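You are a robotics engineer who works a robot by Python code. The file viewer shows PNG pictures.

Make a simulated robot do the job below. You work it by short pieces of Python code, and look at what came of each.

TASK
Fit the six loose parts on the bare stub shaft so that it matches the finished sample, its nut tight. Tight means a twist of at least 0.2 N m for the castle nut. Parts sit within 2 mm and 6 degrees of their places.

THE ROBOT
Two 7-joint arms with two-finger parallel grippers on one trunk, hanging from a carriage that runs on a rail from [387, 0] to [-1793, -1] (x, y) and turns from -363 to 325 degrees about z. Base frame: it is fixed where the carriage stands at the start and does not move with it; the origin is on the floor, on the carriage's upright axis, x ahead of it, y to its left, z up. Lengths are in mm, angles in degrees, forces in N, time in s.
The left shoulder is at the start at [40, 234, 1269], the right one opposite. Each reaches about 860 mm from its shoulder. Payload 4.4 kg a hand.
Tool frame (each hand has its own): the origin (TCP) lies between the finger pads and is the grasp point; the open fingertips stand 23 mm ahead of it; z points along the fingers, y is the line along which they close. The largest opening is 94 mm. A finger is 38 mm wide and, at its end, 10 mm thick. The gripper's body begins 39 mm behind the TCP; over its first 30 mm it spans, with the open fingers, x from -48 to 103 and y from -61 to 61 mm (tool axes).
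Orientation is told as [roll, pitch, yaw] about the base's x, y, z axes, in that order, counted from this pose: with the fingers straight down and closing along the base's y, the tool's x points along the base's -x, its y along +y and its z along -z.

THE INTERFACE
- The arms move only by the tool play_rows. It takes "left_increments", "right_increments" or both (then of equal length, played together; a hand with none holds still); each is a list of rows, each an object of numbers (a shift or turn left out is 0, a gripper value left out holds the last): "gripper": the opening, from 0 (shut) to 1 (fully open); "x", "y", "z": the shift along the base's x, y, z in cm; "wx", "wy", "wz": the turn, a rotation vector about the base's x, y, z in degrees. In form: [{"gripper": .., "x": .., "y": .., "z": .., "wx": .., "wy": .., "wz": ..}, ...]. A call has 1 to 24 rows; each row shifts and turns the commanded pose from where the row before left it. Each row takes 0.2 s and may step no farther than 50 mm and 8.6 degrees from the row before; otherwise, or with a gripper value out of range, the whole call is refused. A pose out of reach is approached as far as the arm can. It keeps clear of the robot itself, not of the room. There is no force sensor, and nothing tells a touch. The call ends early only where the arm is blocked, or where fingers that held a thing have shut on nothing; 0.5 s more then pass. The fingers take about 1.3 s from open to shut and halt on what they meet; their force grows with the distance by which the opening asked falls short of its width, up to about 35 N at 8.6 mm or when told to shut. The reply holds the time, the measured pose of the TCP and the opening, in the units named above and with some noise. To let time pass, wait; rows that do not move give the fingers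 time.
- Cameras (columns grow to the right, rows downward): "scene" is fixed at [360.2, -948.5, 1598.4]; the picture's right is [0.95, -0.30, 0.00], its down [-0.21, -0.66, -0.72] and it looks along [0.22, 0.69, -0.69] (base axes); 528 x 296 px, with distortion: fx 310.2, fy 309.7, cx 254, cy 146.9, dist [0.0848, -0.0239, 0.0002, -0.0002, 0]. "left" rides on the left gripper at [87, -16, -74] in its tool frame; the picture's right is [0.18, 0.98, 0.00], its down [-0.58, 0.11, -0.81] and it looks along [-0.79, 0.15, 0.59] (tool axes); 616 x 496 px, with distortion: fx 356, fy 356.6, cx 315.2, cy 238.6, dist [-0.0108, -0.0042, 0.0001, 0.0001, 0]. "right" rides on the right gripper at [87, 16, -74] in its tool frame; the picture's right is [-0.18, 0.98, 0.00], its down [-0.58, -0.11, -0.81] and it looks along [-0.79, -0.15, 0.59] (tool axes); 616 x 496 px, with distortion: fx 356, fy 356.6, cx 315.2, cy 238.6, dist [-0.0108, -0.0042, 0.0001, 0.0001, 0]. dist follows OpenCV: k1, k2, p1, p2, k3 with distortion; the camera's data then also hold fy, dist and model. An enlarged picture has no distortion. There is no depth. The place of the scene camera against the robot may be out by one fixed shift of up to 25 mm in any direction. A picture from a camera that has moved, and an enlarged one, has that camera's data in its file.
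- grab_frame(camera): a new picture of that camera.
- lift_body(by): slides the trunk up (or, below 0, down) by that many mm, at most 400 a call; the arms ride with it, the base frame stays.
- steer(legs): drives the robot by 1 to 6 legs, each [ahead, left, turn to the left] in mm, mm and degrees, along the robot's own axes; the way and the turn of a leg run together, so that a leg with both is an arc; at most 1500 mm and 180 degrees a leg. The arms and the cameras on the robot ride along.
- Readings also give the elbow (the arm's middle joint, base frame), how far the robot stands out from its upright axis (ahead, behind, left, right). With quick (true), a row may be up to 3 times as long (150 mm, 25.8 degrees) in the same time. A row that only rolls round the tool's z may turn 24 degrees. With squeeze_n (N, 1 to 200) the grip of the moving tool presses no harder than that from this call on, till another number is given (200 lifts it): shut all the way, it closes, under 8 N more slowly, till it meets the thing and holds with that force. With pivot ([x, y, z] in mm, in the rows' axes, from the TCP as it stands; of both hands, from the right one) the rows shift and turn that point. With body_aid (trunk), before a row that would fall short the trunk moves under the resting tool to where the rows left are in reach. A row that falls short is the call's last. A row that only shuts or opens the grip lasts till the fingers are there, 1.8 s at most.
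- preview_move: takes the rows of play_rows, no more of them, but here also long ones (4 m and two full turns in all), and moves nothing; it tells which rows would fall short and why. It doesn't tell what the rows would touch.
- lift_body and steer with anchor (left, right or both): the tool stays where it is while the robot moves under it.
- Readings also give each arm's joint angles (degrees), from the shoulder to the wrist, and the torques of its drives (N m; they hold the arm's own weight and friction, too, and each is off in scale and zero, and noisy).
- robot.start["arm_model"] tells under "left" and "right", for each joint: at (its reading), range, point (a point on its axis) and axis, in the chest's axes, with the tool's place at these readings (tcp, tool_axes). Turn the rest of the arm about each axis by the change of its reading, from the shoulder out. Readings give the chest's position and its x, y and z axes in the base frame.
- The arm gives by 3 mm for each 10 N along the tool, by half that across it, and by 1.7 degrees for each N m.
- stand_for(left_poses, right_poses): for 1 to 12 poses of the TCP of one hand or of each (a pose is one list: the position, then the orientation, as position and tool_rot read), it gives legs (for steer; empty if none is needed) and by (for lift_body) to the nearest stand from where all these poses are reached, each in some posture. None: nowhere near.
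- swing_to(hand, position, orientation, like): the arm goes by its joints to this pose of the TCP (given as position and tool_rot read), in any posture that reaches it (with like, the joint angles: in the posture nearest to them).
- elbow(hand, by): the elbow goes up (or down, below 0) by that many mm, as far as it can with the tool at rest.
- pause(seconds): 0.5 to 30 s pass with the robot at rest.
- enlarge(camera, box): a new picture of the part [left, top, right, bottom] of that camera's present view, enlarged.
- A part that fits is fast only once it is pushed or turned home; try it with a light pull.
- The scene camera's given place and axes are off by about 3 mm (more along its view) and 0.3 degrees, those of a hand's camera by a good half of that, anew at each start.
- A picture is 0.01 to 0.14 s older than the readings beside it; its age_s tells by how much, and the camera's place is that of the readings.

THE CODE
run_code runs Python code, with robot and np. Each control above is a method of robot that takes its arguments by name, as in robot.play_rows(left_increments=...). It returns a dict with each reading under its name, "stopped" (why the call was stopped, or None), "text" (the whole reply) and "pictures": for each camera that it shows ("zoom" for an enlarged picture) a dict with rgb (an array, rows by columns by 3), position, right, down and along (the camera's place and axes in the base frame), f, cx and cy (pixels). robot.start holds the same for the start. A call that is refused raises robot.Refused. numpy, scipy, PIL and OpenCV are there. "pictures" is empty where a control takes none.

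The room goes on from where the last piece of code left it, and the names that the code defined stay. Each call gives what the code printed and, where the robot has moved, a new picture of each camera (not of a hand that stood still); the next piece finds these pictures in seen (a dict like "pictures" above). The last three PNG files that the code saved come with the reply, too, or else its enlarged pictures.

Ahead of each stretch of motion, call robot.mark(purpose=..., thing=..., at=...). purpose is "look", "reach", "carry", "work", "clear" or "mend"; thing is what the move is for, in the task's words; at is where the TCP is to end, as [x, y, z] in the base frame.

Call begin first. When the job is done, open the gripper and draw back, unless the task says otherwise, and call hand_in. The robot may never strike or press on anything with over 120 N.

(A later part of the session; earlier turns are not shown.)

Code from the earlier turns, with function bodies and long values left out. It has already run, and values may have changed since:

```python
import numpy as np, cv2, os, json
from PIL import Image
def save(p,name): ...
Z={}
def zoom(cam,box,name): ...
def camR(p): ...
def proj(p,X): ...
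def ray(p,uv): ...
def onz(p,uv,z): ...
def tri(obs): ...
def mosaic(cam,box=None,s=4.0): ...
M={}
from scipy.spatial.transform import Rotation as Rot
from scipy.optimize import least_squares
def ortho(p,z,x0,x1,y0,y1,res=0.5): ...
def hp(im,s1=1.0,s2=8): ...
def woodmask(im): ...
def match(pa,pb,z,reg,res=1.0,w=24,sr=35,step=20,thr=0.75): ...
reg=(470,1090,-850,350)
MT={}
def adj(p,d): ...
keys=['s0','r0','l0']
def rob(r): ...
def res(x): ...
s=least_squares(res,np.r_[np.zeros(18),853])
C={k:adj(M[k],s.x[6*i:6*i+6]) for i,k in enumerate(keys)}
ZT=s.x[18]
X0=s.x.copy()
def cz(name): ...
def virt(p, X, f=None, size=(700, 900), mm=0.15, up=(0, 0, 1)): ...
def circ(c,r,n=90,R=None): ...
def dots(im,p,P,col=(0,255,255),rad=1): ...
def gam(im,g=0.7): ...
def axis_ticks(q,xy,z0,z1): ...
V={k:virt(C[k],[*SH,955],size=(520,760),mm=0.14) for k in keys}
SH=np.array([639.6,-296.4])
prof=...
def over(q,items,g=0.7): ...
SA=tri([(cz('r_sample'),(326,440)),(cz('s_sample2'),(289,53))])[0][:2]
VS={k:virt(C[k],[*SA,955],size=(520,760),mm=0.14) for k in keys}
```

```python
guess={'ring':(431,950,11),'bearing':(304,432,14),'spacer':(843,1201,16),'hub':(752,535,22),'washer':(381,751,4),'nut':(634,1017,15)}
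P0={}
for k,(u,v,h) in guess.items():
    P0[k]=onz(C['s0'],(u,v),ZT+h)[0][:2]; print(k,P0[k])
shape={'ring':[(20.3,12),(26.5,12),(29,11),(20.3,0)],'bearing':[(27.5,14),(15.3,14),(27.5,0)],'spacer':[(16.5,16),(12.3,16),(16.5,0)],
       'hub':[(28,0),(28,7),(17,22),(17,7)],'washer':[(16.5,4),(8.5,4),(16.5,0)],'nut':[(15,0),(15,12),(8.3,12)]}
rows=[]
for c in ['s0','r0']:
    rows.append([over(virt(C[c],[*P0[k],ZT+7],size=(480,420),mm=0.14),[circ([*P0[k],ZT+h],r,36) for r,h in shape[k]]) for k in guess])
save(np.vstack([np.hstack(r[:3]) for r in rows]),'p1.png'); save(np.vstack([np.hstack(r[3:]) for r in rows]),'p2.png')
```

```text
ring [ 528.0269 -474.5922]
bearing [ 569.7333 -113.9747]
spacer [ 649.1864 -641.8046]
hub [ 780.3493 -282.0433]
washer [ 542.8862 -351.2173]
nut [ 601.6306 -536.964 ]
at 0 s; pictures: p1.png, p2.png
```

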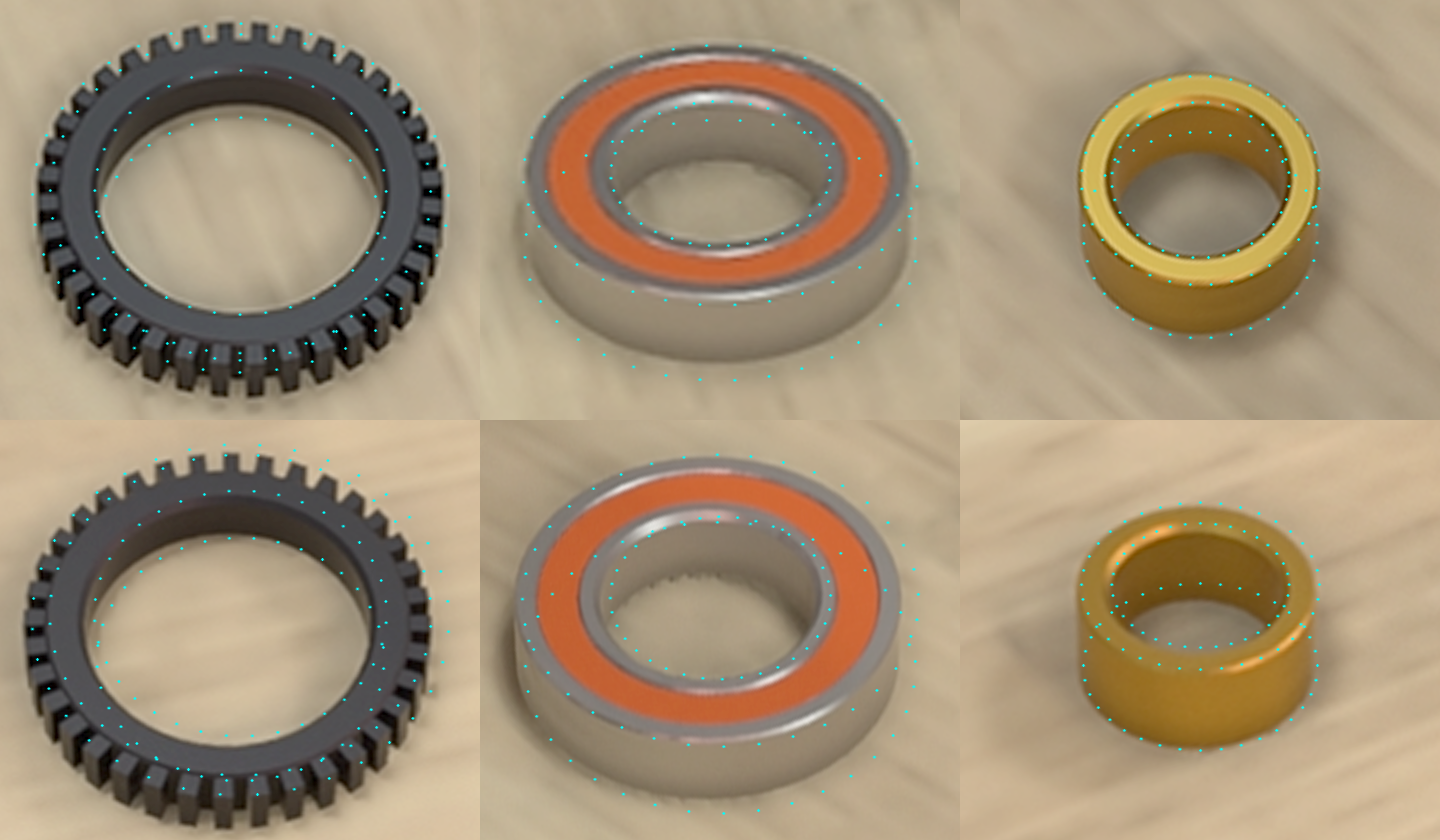

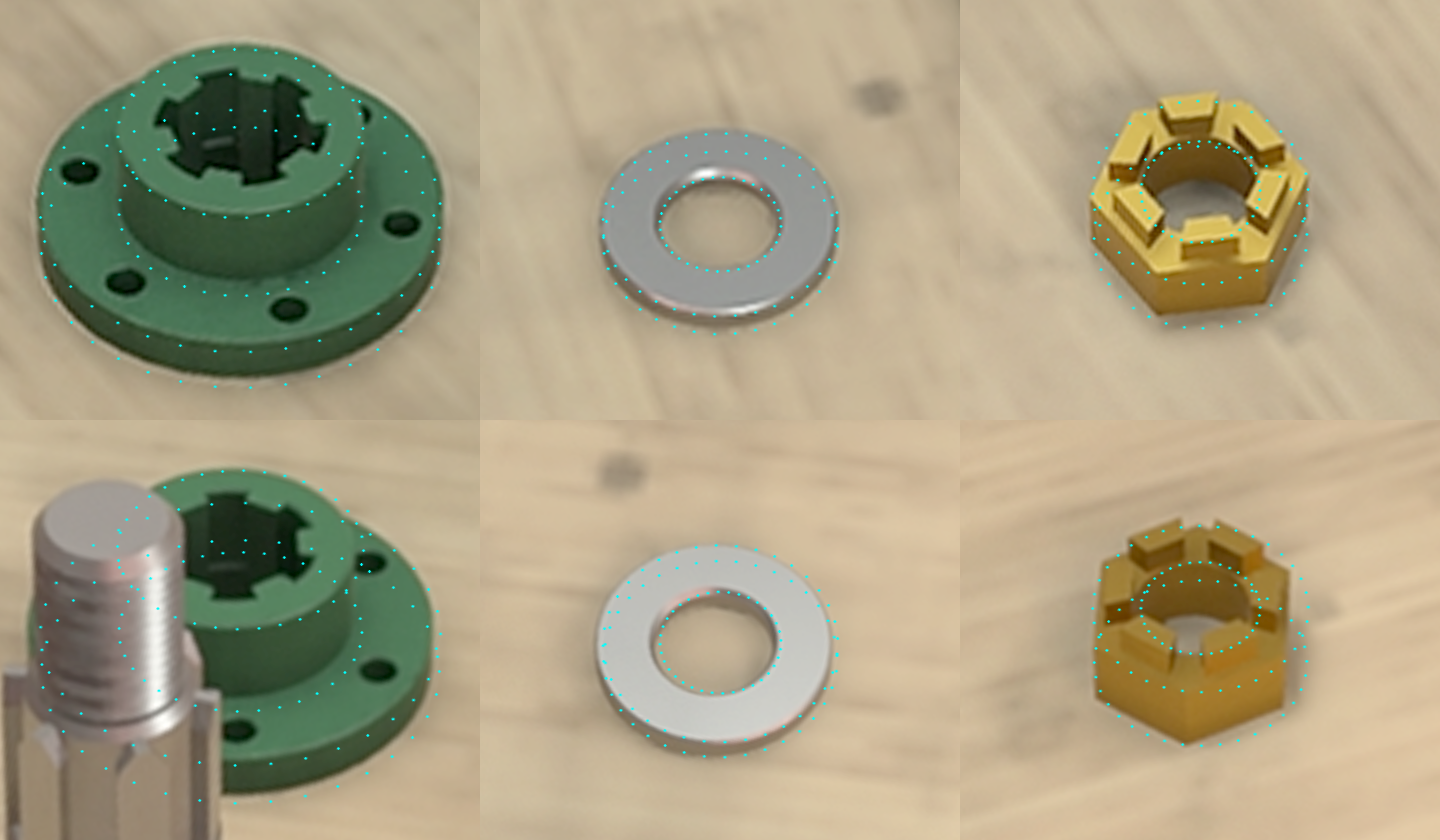

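```python
AM=robot.start['arm_model']['right']
JP=np.array(AM['point']); JA=np.array(AM['axis']); JA/=np.linalg.norm(JA,axis=1,keepdims=True); J0=np.array(AM['at']); JR=np.array(AM['range'])
def rodr(a,t):
    K=np.array([[0,-a[2],a[1]],[a[2],0,-a[0]],[-a[1],a[0],0]]); return np.eye(3)+np.sin(t)*K+(1-np.cos(t))*K@K
TA=np.array(AM['tool_axes']).T; u_,_,v_=np.linalg.svd(TA); TA=u_@v_
def fk(q,full=False):
    R=np.eye(3); t=np.zeros(3); pts=[]
    for i in range(7):
        pts.append(R@JP[i]+t)
        Ri=rodr(JA[i],np.radians(q[i]-J0[i])); t=R@(JP[i]-Ri@JP[i])+t; R=R@Ri
    p=R@np.array(AM['tcp'])+t
    return (p,R@TA,np.array(pts)) if full else (p,R@TA)
R0=np.diag([-1.,1,-1])
def rpy2R(r): return Rot.from_euler('xyz',r,degrees=True).as_matrix()@R0
def R2rpy(R): return Rot.from_matrix(R@R0.T).as_euler('xyz',degrees=True)
def ik(p,R,q0,chest,w=0.02):
    mid=JR.mean(1); hw=(JR[:,1]-JR[:,0])/2
    def f(q):
        a,B=fk(q); return np.r_[a+chest-p,Rot.from_matrix(B@R.T).as_rotvec()*300,w*10*((q-mid)/hw)**4,w*0.05*(q-q0)]
    s=least_squares(f,np.clip(q0,JR[:,0]+.1,JR[:,1]-.1),bounds=(JR[:,0],JR[:,1]))
    return s.x,np.linalg.norm(s.fun[:6])
np.set_printoptions(precision=1,suppress=True,linewidth=160)
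print(rpy2R([0,45,-90]))
for chest in [np.array([200,0,1269.]),np.array([220,0,1200.]),np.array([300,0,1269.])]:
    print('chest',chest)
    for yaw in (-90,-120):
        q=J0.copy()
        for n,p in [('ring',[528,-474,887]),('shaft hi',[640,-296,1050]),('shaft',[640,-296,947]),('bear',[570,-114,887])]:
            q,e=ik(np.array(p),rpy2R([0,45,yaw]),q,chest); print(yaw,n,q,round(e,1),fk(q,1)[2][3]+chest)
    q=J0.copy()
    for n,p in [('spacer',[649,-642,882]),('shaft hi',[640,-296,1050]),('hub',[780,-282,890]),('washer',[543,-351,880]),('nut',[602,-537,882])]:
        q,e=ik(np.array(p),rpy2R([0,0,-60]),q,chest); print(n,q,round(e,1),fk(q,1)[2][3]+chest)
```

```text
[[-0.   1.  -0. ]
 [ 0.7  0.   0.7]
 [ 0.7  0.  -0.7]]
chest [ 200.    0. 1269.]
-90 ring [-17.   72.3  -9.   92.8 118.9 -68.9  75.9] 0.0 [ 235.  -589.7 1146.6]
-90 shaft hi [ 29.9  63.6 -31.6 111.1 107.1 -74.2 120.6] 0.0 [ 353.3 -562.7 1125.4]
-90 shaft [ 24.5  60.3 -38.5 103.5 103.1 -66.7 110.1] 0.0 [ 346.2 -550.1 1095. ]
-90 bear [ 12.9  38.3 -38.9 116.2  70.2 -66.5 132.1] 0.0 [ 331.8 -451.1  976. ]
-120 ring [  0.3  90.6 -49.9 102.3 157.4 -28.7  68.2] 0.0 [ 260.3 -609.1 1249.2]
-120 shaft hi [ 34.1  75.7 -45.6 122.7  91.9 -45.4 154.7] 0.0 [ 322.3 -591.7 1186.4]
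-120 shaft [ 17.6  66.9 -39.1 114.8  84.8 -42.  146.3] 0.0 [ 313.1 -571.1 1119. ]
-120 bear [ -8.3  13.1 -13.1 124.7  39.6 -77.4 142.4] 0.0 [ 217.4 -312.2  902. ]
spacer [ 30.6  67.1 -41.7  66.7  75.  -74.5  52.5] 0.0 [ 344.2 -571.2 1138.9]
shaft hi [ 75.3  62.3 -81.9 119.5  81.6 -89.  116.8] 0.0 [ 436.2 -551.5 1222.1]
hub [ 66.2  40.6 -86.8  78.1  74.6 -74.3  99. ] 0.0 [ 519.4 -454.6 1147.9]
washer [ 46.6  71.8 -82.3 122.   59.6 -69.4 115. ] 0.0 [ 349.3 -580.5 1171.4]
nut [ 45.1  78.3 -74.5  94.4  78.3 -62.4  77.8] 0.0 [ 320.8 -595.  1200.4]
chest [ 220.    0. 1200.]
-90 ring [ 14.9  94.6 -54.2 102.9 141.8 -56.   66.2] 0.0 [ 276.5 -609.7 1209.4]
-90 shaft hi [ 50.3  74.5 -50.  117.2 118.3 -68.3 123.2] 0.0 [ 367.4 -589.  1136.9]
-90 shaft [ 38.5  71.4 -52.1 112.8 112.2 -60.8 114.4] 0.0 [ 364.  -581.5 1100.3]
-90 bear [ 17.8  43.7 -40.5 127.5  72.1 -68.  143.7] 0.0 [ 369.7 -478.6  936.2]
-120 ring [ 53.7 100.3 -95.8 111.9 146.1 -32.5  81.4] 0.0 [ 229.  -608.4 1218.9]
-120 shaft hi [ 75.   83.6 -80.7 128.6 100.5 -43.7 158.1] 0.0 [ 331.3 -603.1 1186.2]
-120 shaft [ 58.6  80.1 -81.  124.   92.  -32.3 153.6] 0.0 [ 343.7 -598.  1154.7]
-120 bear [ -5.7  15.2 -13.7 136.2  40.3 -86.6 152.5] 0.0 [ 254.5 -325.8  835.5]
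spacer [ 28.   75.9 -38.1  77.9  79.6 -78.5  56.7] 0.0 [ 333.5 -592.9 1114.5]
shaft hi [ 88.5  64.8 -86.  124.2  90.9 -92.5 119.4] 0.0 [ 447.7 -560.  1197.2]
hub [ 75.4  46.1 -91.9  89.4  79.8 -77.5 104.6] 0.0 [ 533.  -482.4 1127.7]
washer [ 57.5  78.3 -86.4 132.   65.6 -73.9 117. ] 0.0 [ 350.8 -594.8 1144.6]
nut [ 54.1  86.1 -78.  103.8  81.6 -67.6  79.1] 0.0 [ 309.3 -605.9 1172.4]
chest [ 300.    0. 1269.]
-90 ring [ 17.8  94.9 -74.  104.  148.5 -45.9  49.2] 0.0 [ 347.6 -610.1 1273.4]
-90 shaft hi [ 39.   85.6 -56.8 128.5 116.9 -52.  115. ] 0.0 [ 387.9 -605.8 1237.1]
-90 shaft [ 27.2  78.4 -58.4 120.3 110.3 -45.8 107.1] 0.0 [ 401.1 -595.8 1186.1]
-90 bear [ -2.5  42.1 -36.3 130.5  61.  -64.2 136.4] 0.0 [ 352.8 -471.8  977.9]
-120 ring [  73.6  102.3 -129.3  110.7  155.4  -28.1   60.2] 0.0 [ 280.8 -605.5 1265.8]
-120 shaft hi [ 69.3  92.1 -92.5 138.6  88.1 -30.8 158.7] 0.0 [ 355.9 -609.8 1261.5]
-120 shaft [ 33.8  84.2 -73.4 129.6  75.3 -20.3 158.5] 0.0 [ 385.2 -603.9 1217.6]
-120 bear [-24.6  16.2 -14.2 136.8  35.5 -72.1 142.8] 0.0 [ 217.  -331.3  927.4]
spacer [ -0.8  82.4 -27.8  85.1  84.  -61.   58.5] 0.0 [ 366.8 -603.7 1204.6]
shaft hi [ 60.7  70.9 -69.  138.2  78.7 -92.2 125.3] 0.0 [ 476.1 -578.9 1205.3]
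hub [ 58.2  51.6 -82.4 101.5  67.1 -77.  111.1] 0.0 [ 560.4 -508.8 1137.2]
washer [ 32.2  80.6 -79.6 135.5  47.7 -65.8 123.5] 0.0 [ 393.7 -598.8 1194.3]
nut [ 31.7  90.8 -72.5 109.   75.  -51.5  83.6] 0.0 [ 361.  -609.3 1252.8]
at 0 s; pictures: none, as the robot has not moved
```

```python
M['r0f']=mosaic('right',None,2.5)
TC=dict(position=np.array([87,16,-74.]),right=np.array([-0.181,0.9835,0]),down=np.array([-0.580,-0.1067,-0.8075]),along=np.array([-0.794,-0.146,0.590]))
def astool(p,tc=None):
    q=dict(p); q.update(tc or TC); return q
def line(a,b,n=40): return np.linspace(np.array(a,float),np.array(b,float),n)
def fingers(op):
    L=[]
    for s in (-1,1):
        y=s*op/2
        L+=[line([19,y,-23],[19,y,23]),line([19,y,23],[-19,y,23]),line([-19,y,23],[-19,y,-23]),line([19,y,23],[19,y+s*10,23],10)]
    return L
q=astool(M['r0f'])
save(over(q,fingers(94)+[line([20,-50,-39],[20,50,-39])],0.5),'f.png')
```

```text
at 0 s; pictures: f.png
```

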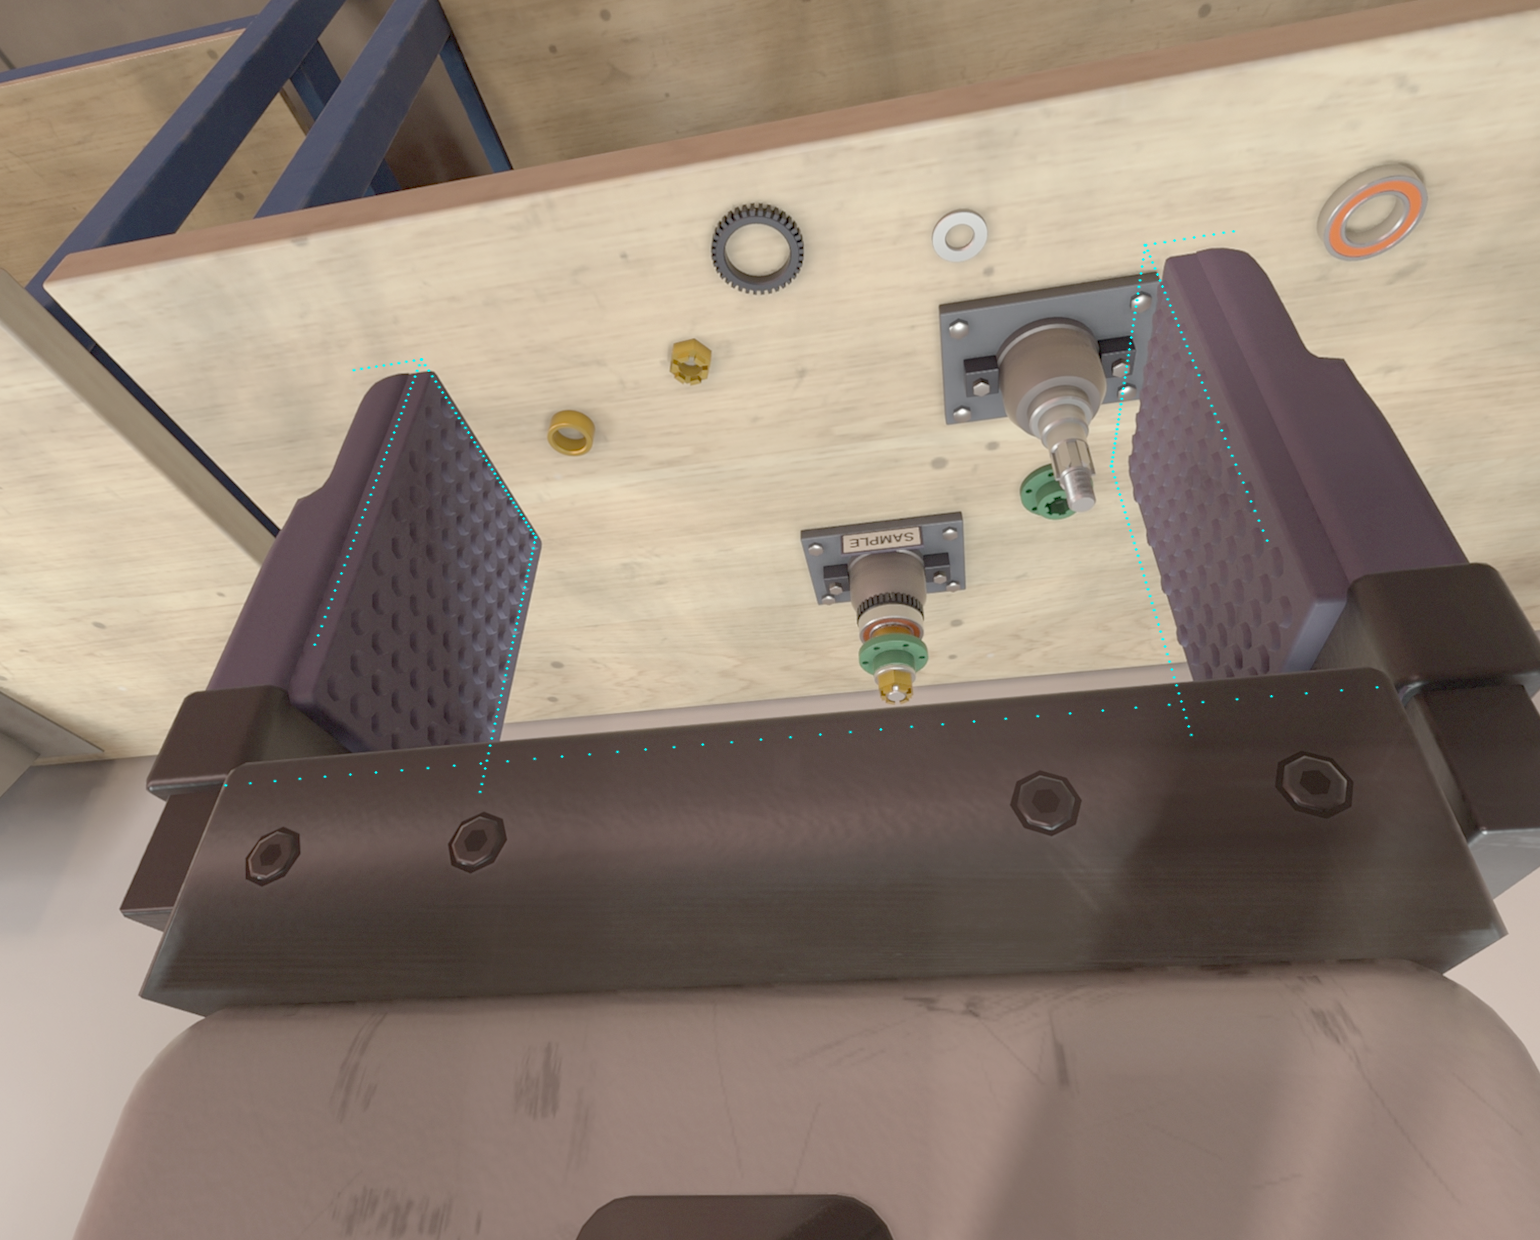

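```python
q=M['r0f']
a=cv2.resize(gam(q['rgb'][350:770,270:570],0.5),None,fx=2.4,fy=2.4,interpolation=cv2.INTER_CUBIC)
b=cv2.resize(gam(q['rgb'][240:700,1100:1400],0.5),None,fx=2.4,fy=2.4,interpolation=cv2.INTER_CUBIC)
def linedist(p,uv,A,B):
    n=np.cross(np.array(A,float)-p['position'],np.array(B,float)-p['position']); n/=np.linalg.norm(n)
    return ray(p,uv)@n*p['f']
pairs=[((273,856),(1315,783)),((477,842),(1046,803)),((140,994),(1507,934))]
def f(x):
    p=adj(astool(q),x[:6]); h=47+x[6]; r=[]
    r+=list(linedist(p,[(438,382),(538,534)],[19,-h,22.6],[-19,-h,22.6])/2)
    r+=list(linedist(p,[(540,552),(503,738)],[-18.6,-h,23],[-18.6,-h,-20])/2)
    r+=list(linedist(p,[(1162,275),(1133,450)],[19,h,22.6],[-19,h,22.6])/2)
    r+=list(linedist(p,[(1138,490),(1194,680)],[-18.6,h,23],[-18.6,h,-20])/2)
    r+=list(linedist(p,[(420,372),(1182,255)],[18.7,-50,22.7],[18.7,50,22.7])/2)
    for i,(a,b) in enumerate(pairs):
        X=x[7+3*i:10+3*i]; r+=list((proj(p,[X*[1,-1,1],X])-[a,b]).ravel())
    return np.r_[r,x[:3]/2.5,x[3:6]/0.2,x[6]/0.4]
s=least_squares(f,np.r_[np.zeros(7),20,42,-45,20,24,-45,20,50,-56])
np.set_printoptions(precision=2)
print(s.x,s.fun,np.sqrt(np.diag(np.linalg.inv(s.jac.T@s.jac))),sep='\n')
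TC1=adj(TC,s.x[:6]); XF=s.x.copy()
save(over(astool(q,TC1),fingers(94),0.5)[200:800],'f.png')
```

```text
[  0.45  -1.55   1.53   0.16  -0.01   0.1    0.3   26.25  39.01 -47.29  26.28  21.4  -47.37  25.95  46.5  -57.36]
[ 0.56 -0.48  0.7  -0.47  0.99  0.22 -1.35 -0.32  0.03  0.61 -0.03 -0.41  0.02  0.34  0.01  0.19 -0.01 -0.18  0.02  0.46 -0.02 -0.36  0.18 -0.62  0.61  0.78
 -0.07  0.51  0.76]
[0.69 0.39 0.81 0.06 0.19 0.15 0.32 0.82 0.56 0.69 0.94 0.35 0.71 0.77 0.62 0.7 ]
at 0 s; pictures: f.png
```

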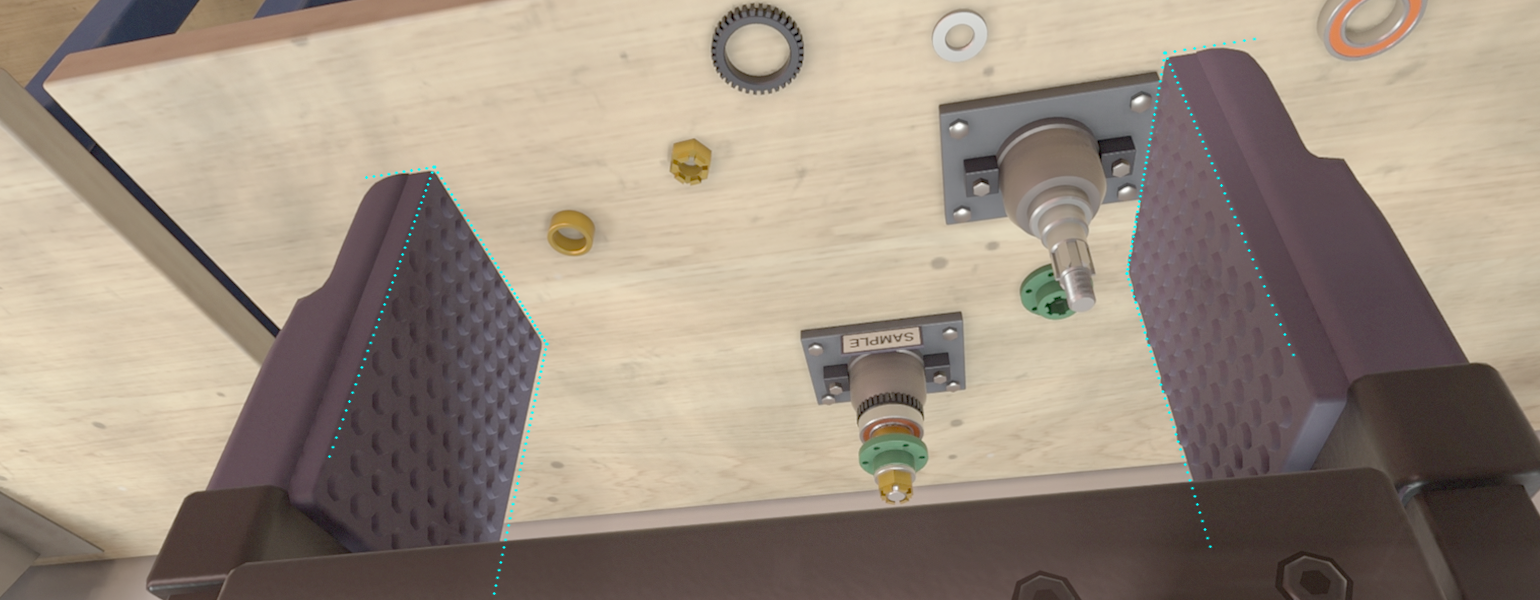

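```python
LOG=[]
def keep(r):
    global LAST
    LAST=r; LOG.append({k:v for k,v in r.items() if k!='pictures'})
    print('t',r['t'],'pos',r['right_position'],'rot',r['right_tool_rot'],'open',r['right_opening'],'stopped',r['stopped'])
    print('  q',r['right_joint angles'],'tq',r['right_joint torques'])
    return r
keep(robot.start)
robot.mark(purpose='reach',thing='toothed ring',at=[528,-490,930])
r=keep(robot.steer(legs=[[200,0,0]]))
print(r['text'])
```

```text
t 0.0 pos [308.6, -414.7, 1285.0] rot [0.0, 0.0, 0.0] open 94.2 stopped None
  q [16.7, 118.7, -0.9, 127.1, 122.2, -86.6, 31.6] tq [5.89, 13.62, 7.75, -4.45, -0.01, -0.08, -0.01]
t 1.9 pos [510.4, -415.6, 1285.9] rot [0.0, 0.0, 0.0] open 94.2 stopped None
  q [16.7, 118.7, -0.9, 127.1, 122.2, -86.6, 31.6] tq [5.78, 13.17, 7.73, -4.56, -0.06, -0.07, -0.04]
t: 1.9
left_position: [649.5, -1.5, 1256.7]
left_tool_rot: [0.0, 0.0, 0.0]
left_opening: 94.1
left_joint angles: [89.4, 13.1, -64.3, 101.0, 94.6, -115.2, 88.8]
left_joint torques: [20.28, 0.39, 8.58, -0.46, -0.05, -0.23, -0.31]
left_elbow: [609.9, 290.4, 1279.3]
right_position: [510.4, -415.6, 1285.9]
right_tool_rot: [0.0, 0.0, 0.0]
right_opening: 94.2
right_joint angles: [16.7, 118.7, -0.9, 127.1, 122.2, -86.6, 31.6]
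right_joint torques: [5.78, 13.17, 7.73, -4.56, -0.06, -0.07, -0.04]
right_elbow: [217.3, -565.3, 1449.6]
trunk travel left (down, up): [-406.0, 364.0]
robot x, y, heading: [199.9, -0.2, 0.1]
stands out: [501.0, 94.0, 360.0, 647.0]
chest position: [200.6, -0.6, 1268.0]
chest axes: [[1.0, 0.0001, 0.0002], [-0.0001, 1.0, 0.0], [-0.0002, 0.0, 1.0]]
at 2 s; pictures: scene, right, left
```

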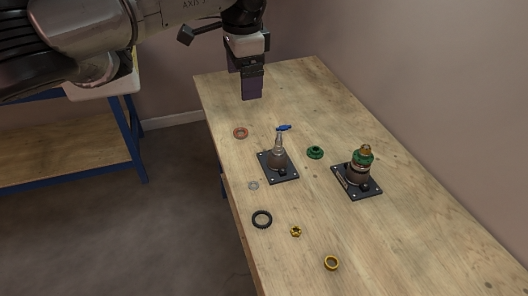

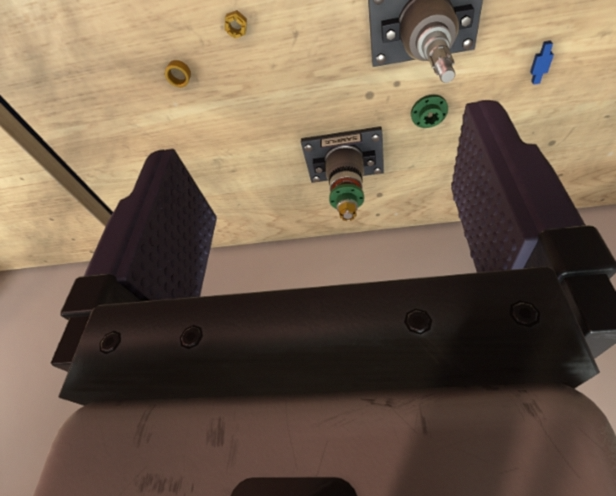

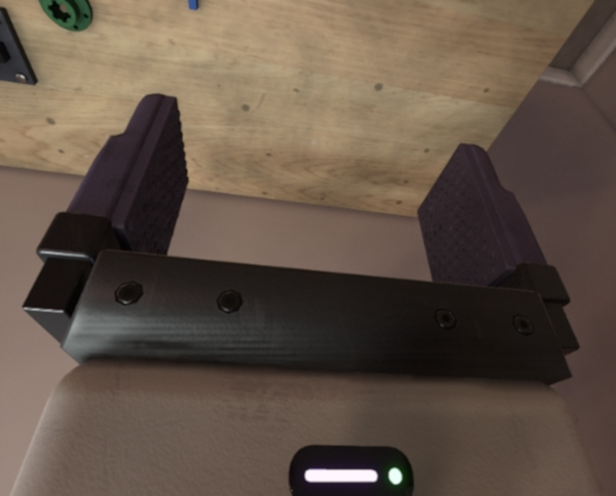

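```python
M['r1']=mosaic('right',[0,0,616,280],4); 
RD={'r0':robot.start,'r1':LAST}
CMD=[np.array([510,-415.1,1285.3]),rpy2R([0,0,0])]
from scipy.spatial.transform import Slerp
def ease(t): return 0.5-0.5*np.cos(np.pi*t)
def plan(way,R=None,n=None,op=None,rr=(0,1),opr=(0,1),blend=40,vmax=40,wmax=7.5,op0=None):
    """way: points to pass (corners rounded); R: last orientation, turned over the part rr of the time"""
    P=[CMD[0]]+[np.array(w,float) for w in way]; pts=[P[0]]
    for i in range(1,len(P)-1):
        a,b=P[i-1]-P[i],P[i+1]-P[i]; la,lb=np.linalg.norm(a),np.linalg.norm(b)
        A=P[i]+a/la*min(blend,la*(.9 if i==1 else .5)); B=P[i]+b/lb*min(blend,lb*(.9 if i==len(P)-2 else .5))
        pts+=[(1-t)**2*A+2*t*(1-t)*P[i]+t*t*B for t in np.linspace(0,1,15)]
    pts=np.array(pts+[P[-1]]); S=np.r_[0,np.cumsum(np.linalg.norm(np.diff(pts,axis=0),axis=1))]
    R=CMD[1] if R is None else R; rv=Rot.from_matrix(R@CMD[1].T).as_rotvec(degrees=True)
    prof=lambda t:0.6*ease(t)+0.4*t
    if n is None: n=int(max(1,np.ceil(S[-1]*1.35/vmax),np.ceil(np.linalg.norm(rv)*1.35/wmax/(rr[1]-rr[0]))))
    T=np.linspace(0,1,n+1); s=prof(T)*S[-1]
    Q=np.c_[[np.interp(s,S,pts[:,k]) for k in range(3)]].T
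    fr=prof(np.clip((T-rr[0])/(rr[1]-rr[0]),0,1)); rows=[]
    for i in range(n):
        d=(Q[i+1]-Q[i])/10; w=rv*(fr[i+1]-fr[i])
        row=dict(zip(['x','y','z','wx','wy','wz'],[round(float(v),4) for v in (*d,*w)]))
        if op is not None and T[i+1]>opr[0]: row['gripper']=round(op/94,4)
        rows.append(row)
    return rows
def play(rows,**kw):
    r=robot.play_rows(right_increments=rows,**kw)
    for w in rows:
        CMD[0]=CMD[0]+10*np.array([w.get(k,0) for k in 'xyz'])
        CMD[1]=Rot.from_rotvec([w.get(k,0) for k in ('wx','wy','wz')],degrees=True).as_matrix()@CMD[1]
    r['cmd']=(CMD[0].copy(),CMD[1].copy()); keep(r)
    print('  cmd',CMD[0],R2rpy(CMD[1]),'err',np.array(r['right_position'])-CMD[0],Rot.from_matrix(rpy2R(r['right_tool_rot'])@CMD[1].T).as_rotvec(degrees=True),'elbow',r['right_elbow'],'chest z',r['chest position'][2])
    if r['stopped']: print(r['text'])
    return r
RT=rpy2R([0,48,-90]); CORN=np.array([-19,0,23.])
tgt=np.array([527.5,-476,857+50])-RT@CORN
rows=plan([tgt],RT,op=80,opr=(0.4,1)); print(len(rows),tgt)
print(robot.preview_move(right_increments=rows)['text'])
```

```text
18 [ 527.5  -480.38  936.51]
every row is in reach
at 2 s; pictures: scene, 105_zoom.png, 106_zoom.png, 107_zoom.png
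```

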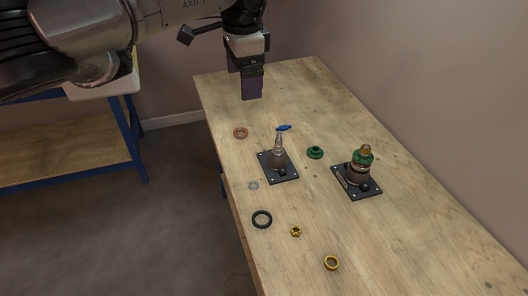

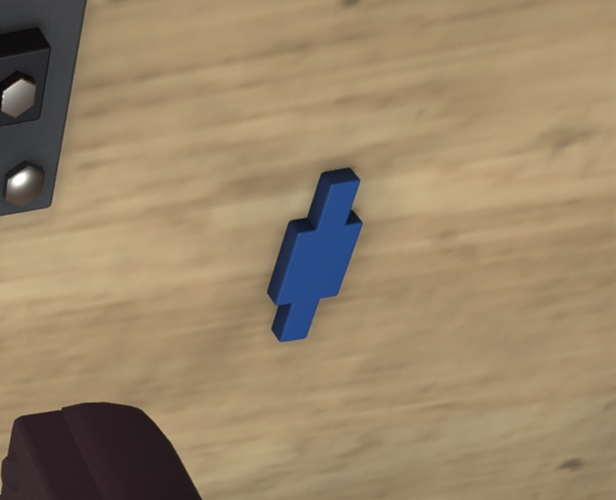

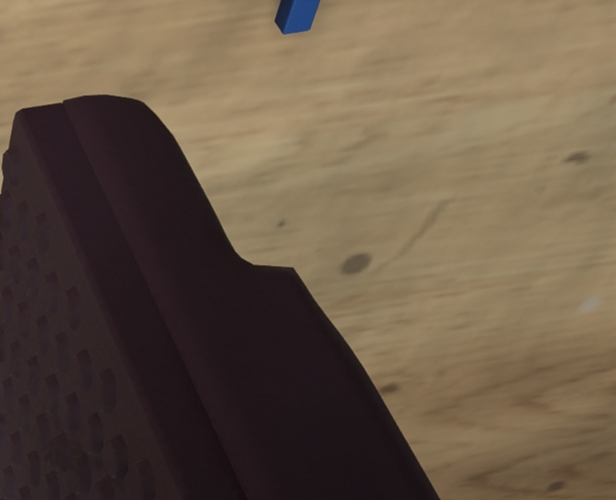

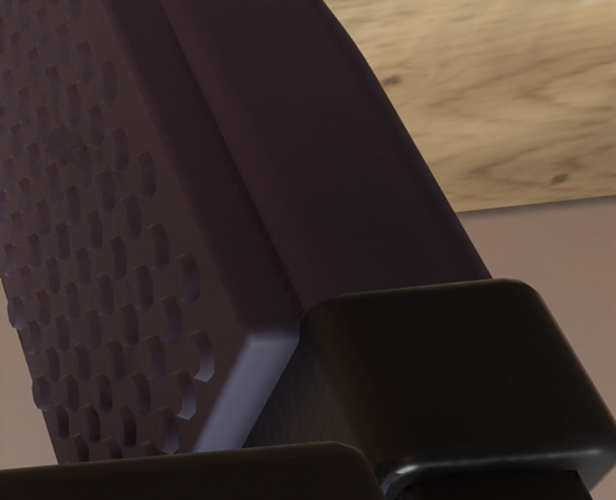

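```python
robot.mark(purpose='reach',thing='toothed ring',at=[527.5,-480,888])
r=play(rows)
M['r2']=mosaic('right',[0,0,616,300],2.5); RD['r2']=r
save(M['r2'],'m.png')
```

```text
t 5.9 pos [526.9, -480.0, 935.8] rot [-0.3, 48.3, -90.0] open 80.3 stopped None
  q [1.8, 88.2, -38.4, 95.7, 140.9, -61.5, 65.6] tq [7.43, 19.82, 8.27, 0.14, 0.59, -0.33, -0.08]
  cmd [ 527.5  -480.38  936.51] [ -0.  48. -90.] err [-0.6   0.38 -0.71] [0.3  0.2  0.22] elbow [267.5, -609.0, 1240.6] chest z 1268.0
at 6 s; pictures: scene, right, m.png
```

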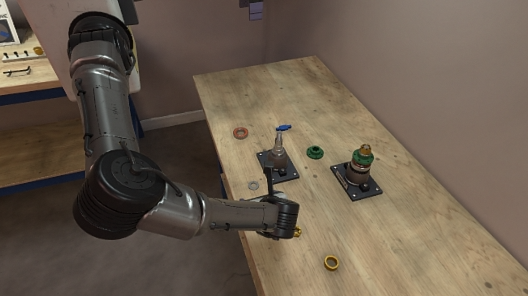

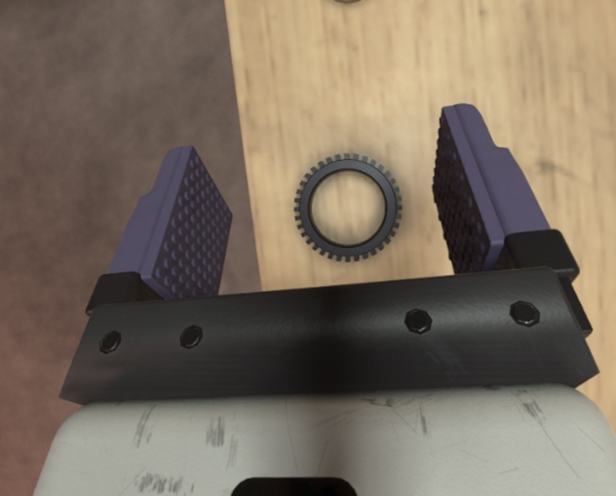

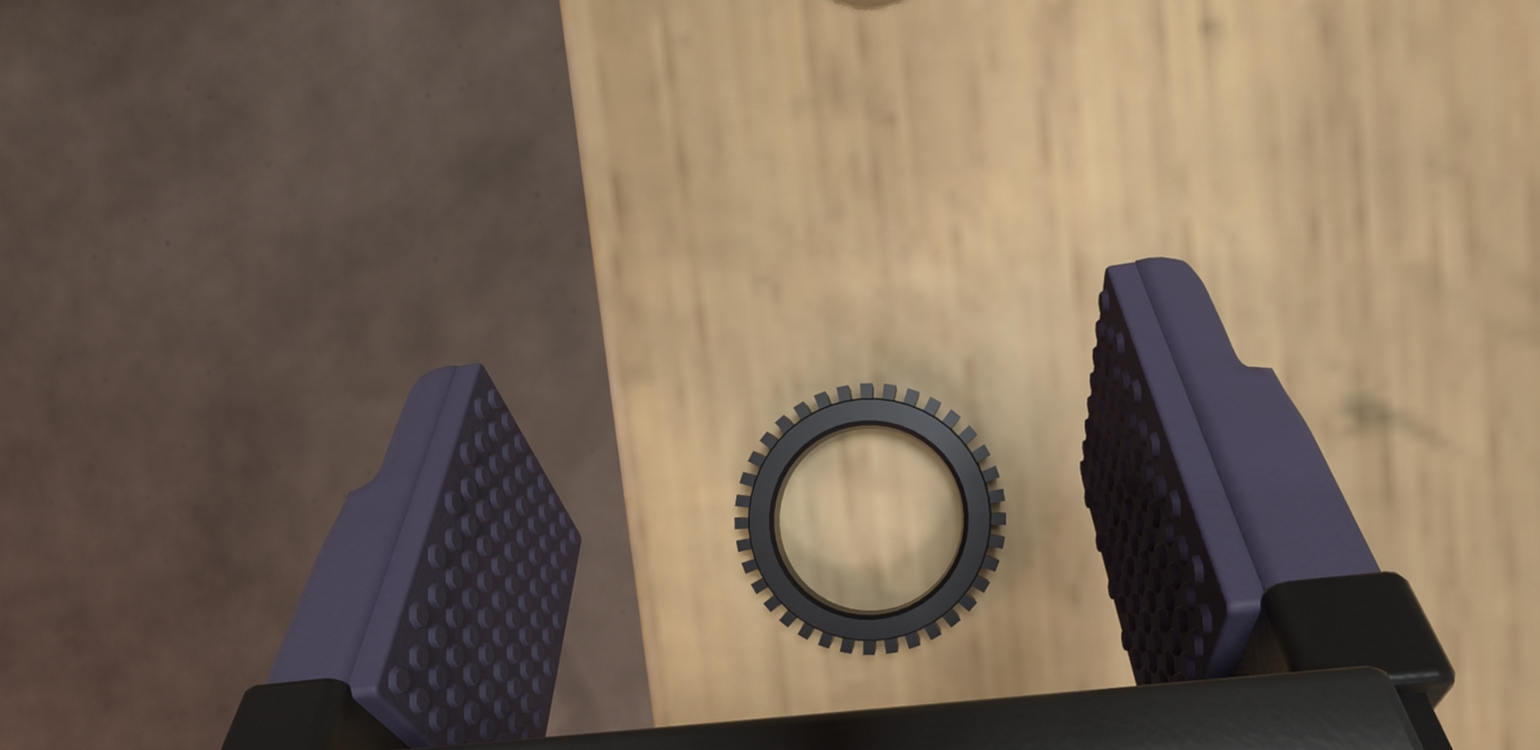

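```python
def pose(r): return np.array(r['right_position']),rpy2R(r['right_tool_rot'])
for k in RD:
    p,R=pose(RD[k]); print(k,R.T@(M[k]['position']-p),Rot.from_matrix((camR(M[k])@R).T@camR(TC)).as_rotvec(degrees=True))
    a,B=fk(np.array(RD[k]['right_joint angles'])); print('   fk-read',a+RD[k]['chest position']-p,Rot.from_matrix(B@R.T).as_rotvec(degrees=True))
def place(pic,p,R,tc):
    q=dict(pic); q['position']=p+R@tc['position']; q['right'],q['down'],q['along']=camR(tc)@R.T; return q
for k in ['r1','r2']: C[k]=place(M[k],*pose(RD[k]),TC1)
MT['s0','r1']=match(C['s0'],C['r1'],ZT,reg,sr=15); MT['r0','r1']=match(C['r0'],C['r1'],ZT,reg,sr=15)
reg2=(465,720,-560,-330)
MT['s0','r2']=match(C['s0'],C['r2'],ZT,reg2,res=0.6,sr=20,step=15,thr=.7); MT['r0','r2']=match(C['r0'],C['r2'],ZT,reg2,res=0.6,sr=20,step=15,thr=.7)
print({k:len(v) for k,v in MT.items()})
```

```text
r0 [ 86.3  17.5 -75.5] [-0.03  0.03  0.21]
   fk-read [0.9  0.4  0.24] [ 0.   -0.03 -0.01]
r1 [ 86.8  18.3 -74.4] [0.04 0.12 0.17]
   fk-read [ 0.2   0.1  -1.56] [ 0.   -0.03 -0.01]
r2 [ 88.27  17.01 -74.04] [-0.03  0.05  0.22]
   fk-read [ 1.26 -0.03 -0.71] [ 0.05 -0.09  0.01]
{('s0', 'r0'): 307, ('s0', 'l0'): 481, ('r0', 'l0'): 9, ('s0', 'r1'): 223, ('r0', 'r1'): 231, ('s0', 'r2'): 38, ('r0', 'r2'): 42}
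at 6 s; pictures: none, as the robot has not moved
```

```python
def best_pose(r):
    p,R=pose(r); a,B=fk(np.array(r['right_joint angles']))
    ch=np.array([0,0,1268.6]) if r['t']==0 else CHEST
    return (p+(a+ch))/2, R
CHEST=np.array([200.2,-0.3,1268.6])
def bundle(keys,verbose=True):
    global ZT,TCB
    n=len(keys); base={k:C[k] for k in keys}
    BP={k:best_pose(RD[k]) for k in keys if k in RD}
    def res(x):
        c={k:adj(base[k],x[6*i:6*i+6]) for i,k in enumerate(keys)}; z=x[6*n]; he=x[6*n+1:]; tc=adj(TC,he); out=[]
        for k in keys:
            if k in RD:
                q=place({},*BP[k],tc); out+=[(c[k]['position']-q['position'])/0.5,Rot.from_matrix(camR(c[k]).T@camR(q)).as_rotvec(degrees=True)/0.07]
            else:
                out+=[(c[k]['position']-M[k]['position'])/(15 if k[0]=='s' else 4),Rot.from_matrix(camR(c[k]).T@camR(M[k])).as_rotvec(degrees=True)/0.3]
        out+=[(he[:3]-XF[:3])/[.9,.5,1.0],(he[3:]-XF[3:6]*.5)/0.25]
        for (a,b),m in MT.items():
            if len(m) and a in c and b in c: out.append(rob(((onz(c[a],m[:,:2],z)-onz(c[b],m[:,2:],z))[:,:2]/0.25).ravel()))
        return np.concatenate(out)
    s=least_squares(res,np.r_[np.zeros(6*n),ZT,XF[:6]])
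    sd=np.sqrt(np.diag(np.linalg.inv(s.jac.T@s.jac)))
    for i,k in enumerate(keys): C[k]=adj(base[k],s.x[6*i:6*i+6])
    ZT=s.x[6*n]; TCB=adj(TC,s.x[6*n+1:])
    print('ZT',ZT,sd[6*n],'he',s.x[6*n+1:],sd[6*n+1:]); print(s.fun[:6*n].reshape(n,6),np.median(abs(s.fun[6*n+6:])))
bundle(['s0','l0','r0','r1','r2'])
def rez(name):
    q=dict(Z[name]); c=C[name[0]+'0']; q.update({k:c[k] for k in ('position','right','down','along')}); return q
TIP=tri([(rez('r_shaft'),(367,439)),(rez('l_shaft'),(75,425)),(rez('s_shaft'),(316,67))]); print(TIP)
print(onz(C['r2'],(870,519),ZT+12), np.linalg.norm(np.diff(onz(C['r2'],[(734,522),(1006,518)],ZT+11),axis=0)))
```

```text
ZT 849.1447656683512 0.9731625708115085 he [ 0.9  -0.99  1.06  0.16  0.25 -0.01] [0.5  0.41 0.82 0.05 0.05 0.11]
[[ 0.51  0.81  0.44  0.25  0.66  0.15]
 [-0.35 -0.38  0.9  -0.3   0.19  0.12]
 [ 1.   -0.36 -0.33  0.2  -0.07 -0.17]
 [-1.2   1.25 -0.66 -0.2   0.32 -0.26]
 [ 0.23 -0.87  0.88  0.03 -0.31  0.39]] 0.2852660416506392
(array([ 644.64, -298.76,  995.2 ]), [0.272625108689561, 0.35713501441743006, 0.577112439961384])
[[ 533.11 -477.87  861.14]] 57.58570135463667
at 6 s; pictures: none, as the robot has not moved
```

```python
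def tcp_of(c,tc=None):
    tc=tc or TCB; R=camR(c).T@camR(tc); return c['position']-R@tc['position'],R
p,R=tcp_of(C['r2']); print(p,R2rpy(R),p+R@CORN)
d=np.array([533.1,-477.9,ZT+2.2])-(p+R@CORN); print(d)
r=play(plan([CMD[0]+d*[1,1,0.55],CMD[0]+d],n=5))
M['r3']=mosaic('right',[200,0,616,300],3); RD['r3']=r
C['r3']=place(M['r3'],*best_pose(r),TCB)
save(over(C['r3'],[circ([533.1,-477.9,ZT+11],29,72),circ([533.1,-477.9,ZT+12],21,72)]),'m.png')
```

```text
[ 527.34 -480.3   936.18] [ -0.27  48.3  -89.95] [ 527.23 -475.77  906.69]
[  5.87  -2.13 -55.34]
t 7.4 pos [534.4, -482.3, 880.8] rot [-0.2, 48.3, -89.9] open 80.3 stopped None
  q [3.5, 79.2, -38.9, 87.9, 134.1, -64.0, 65.3] tq [7.39, 19.4, 8.31, 0.63, 0.52, -0.31, -0.03]
  cmd [ 533.37 -482.51  881.16] [ -0.  48. -90.] err [ 1.03  0.21 -0.36] [0.3  0.13 0.25] elbow [270.4, -598.8, 1181.2] chest z 1268.0
at 7 s; pictures: scene, right, m.png
```

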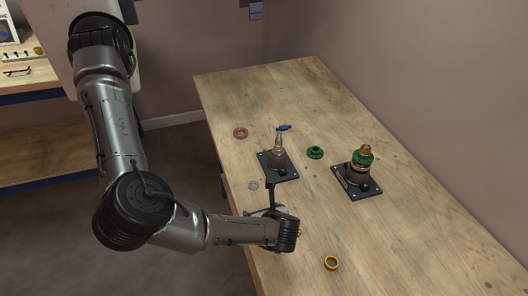

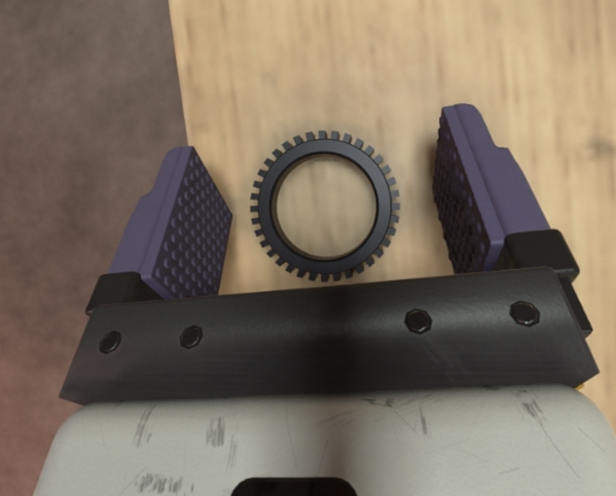

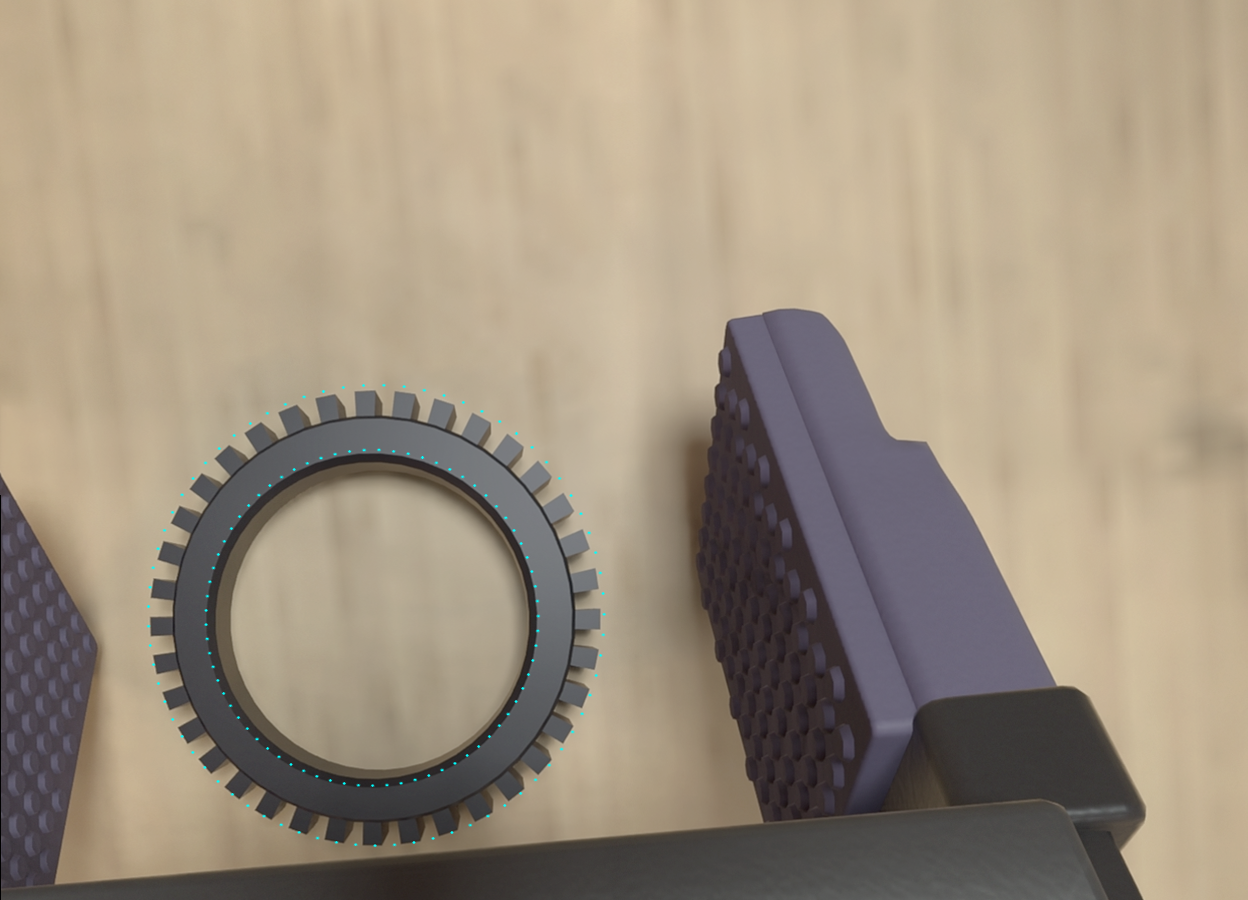

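```python
r=play([{'gripper':45/94}])
M['r4']=mosaic('right',[200,100,460,300],4); RD['r4']=r
C['r4']=place(M['r4'],*best_pose(r),TCB)
save(over(C['r4'],[circ([533.1,-477.9,ZT+11],29,72),circ([533.1,-477.9,ZT+12],21,72)]),'m.png')
```

```text
t 8.3 pos [534.1, -482.3, 880.8] rot [-0.2, 48.4, -90.5] open 57.0 stopped None
  q [3.2, 79.4, -38.9, 88.0, 134.5, -63.5, 65.4] tq [8.63, 18.88, 8.15, 0.3, 0.5, -0.39, -0.04]
  cmd [ 533.37 -482.51  881.16] [ -0.  48. -90.] err [ 0.73  0.21 -0.36] [ 0.4   0.13 -0.35] elbow [269.6, -597.6, 1183.5] chest z 1268.0
at 8 s; pictures: scene, right, m.png
```

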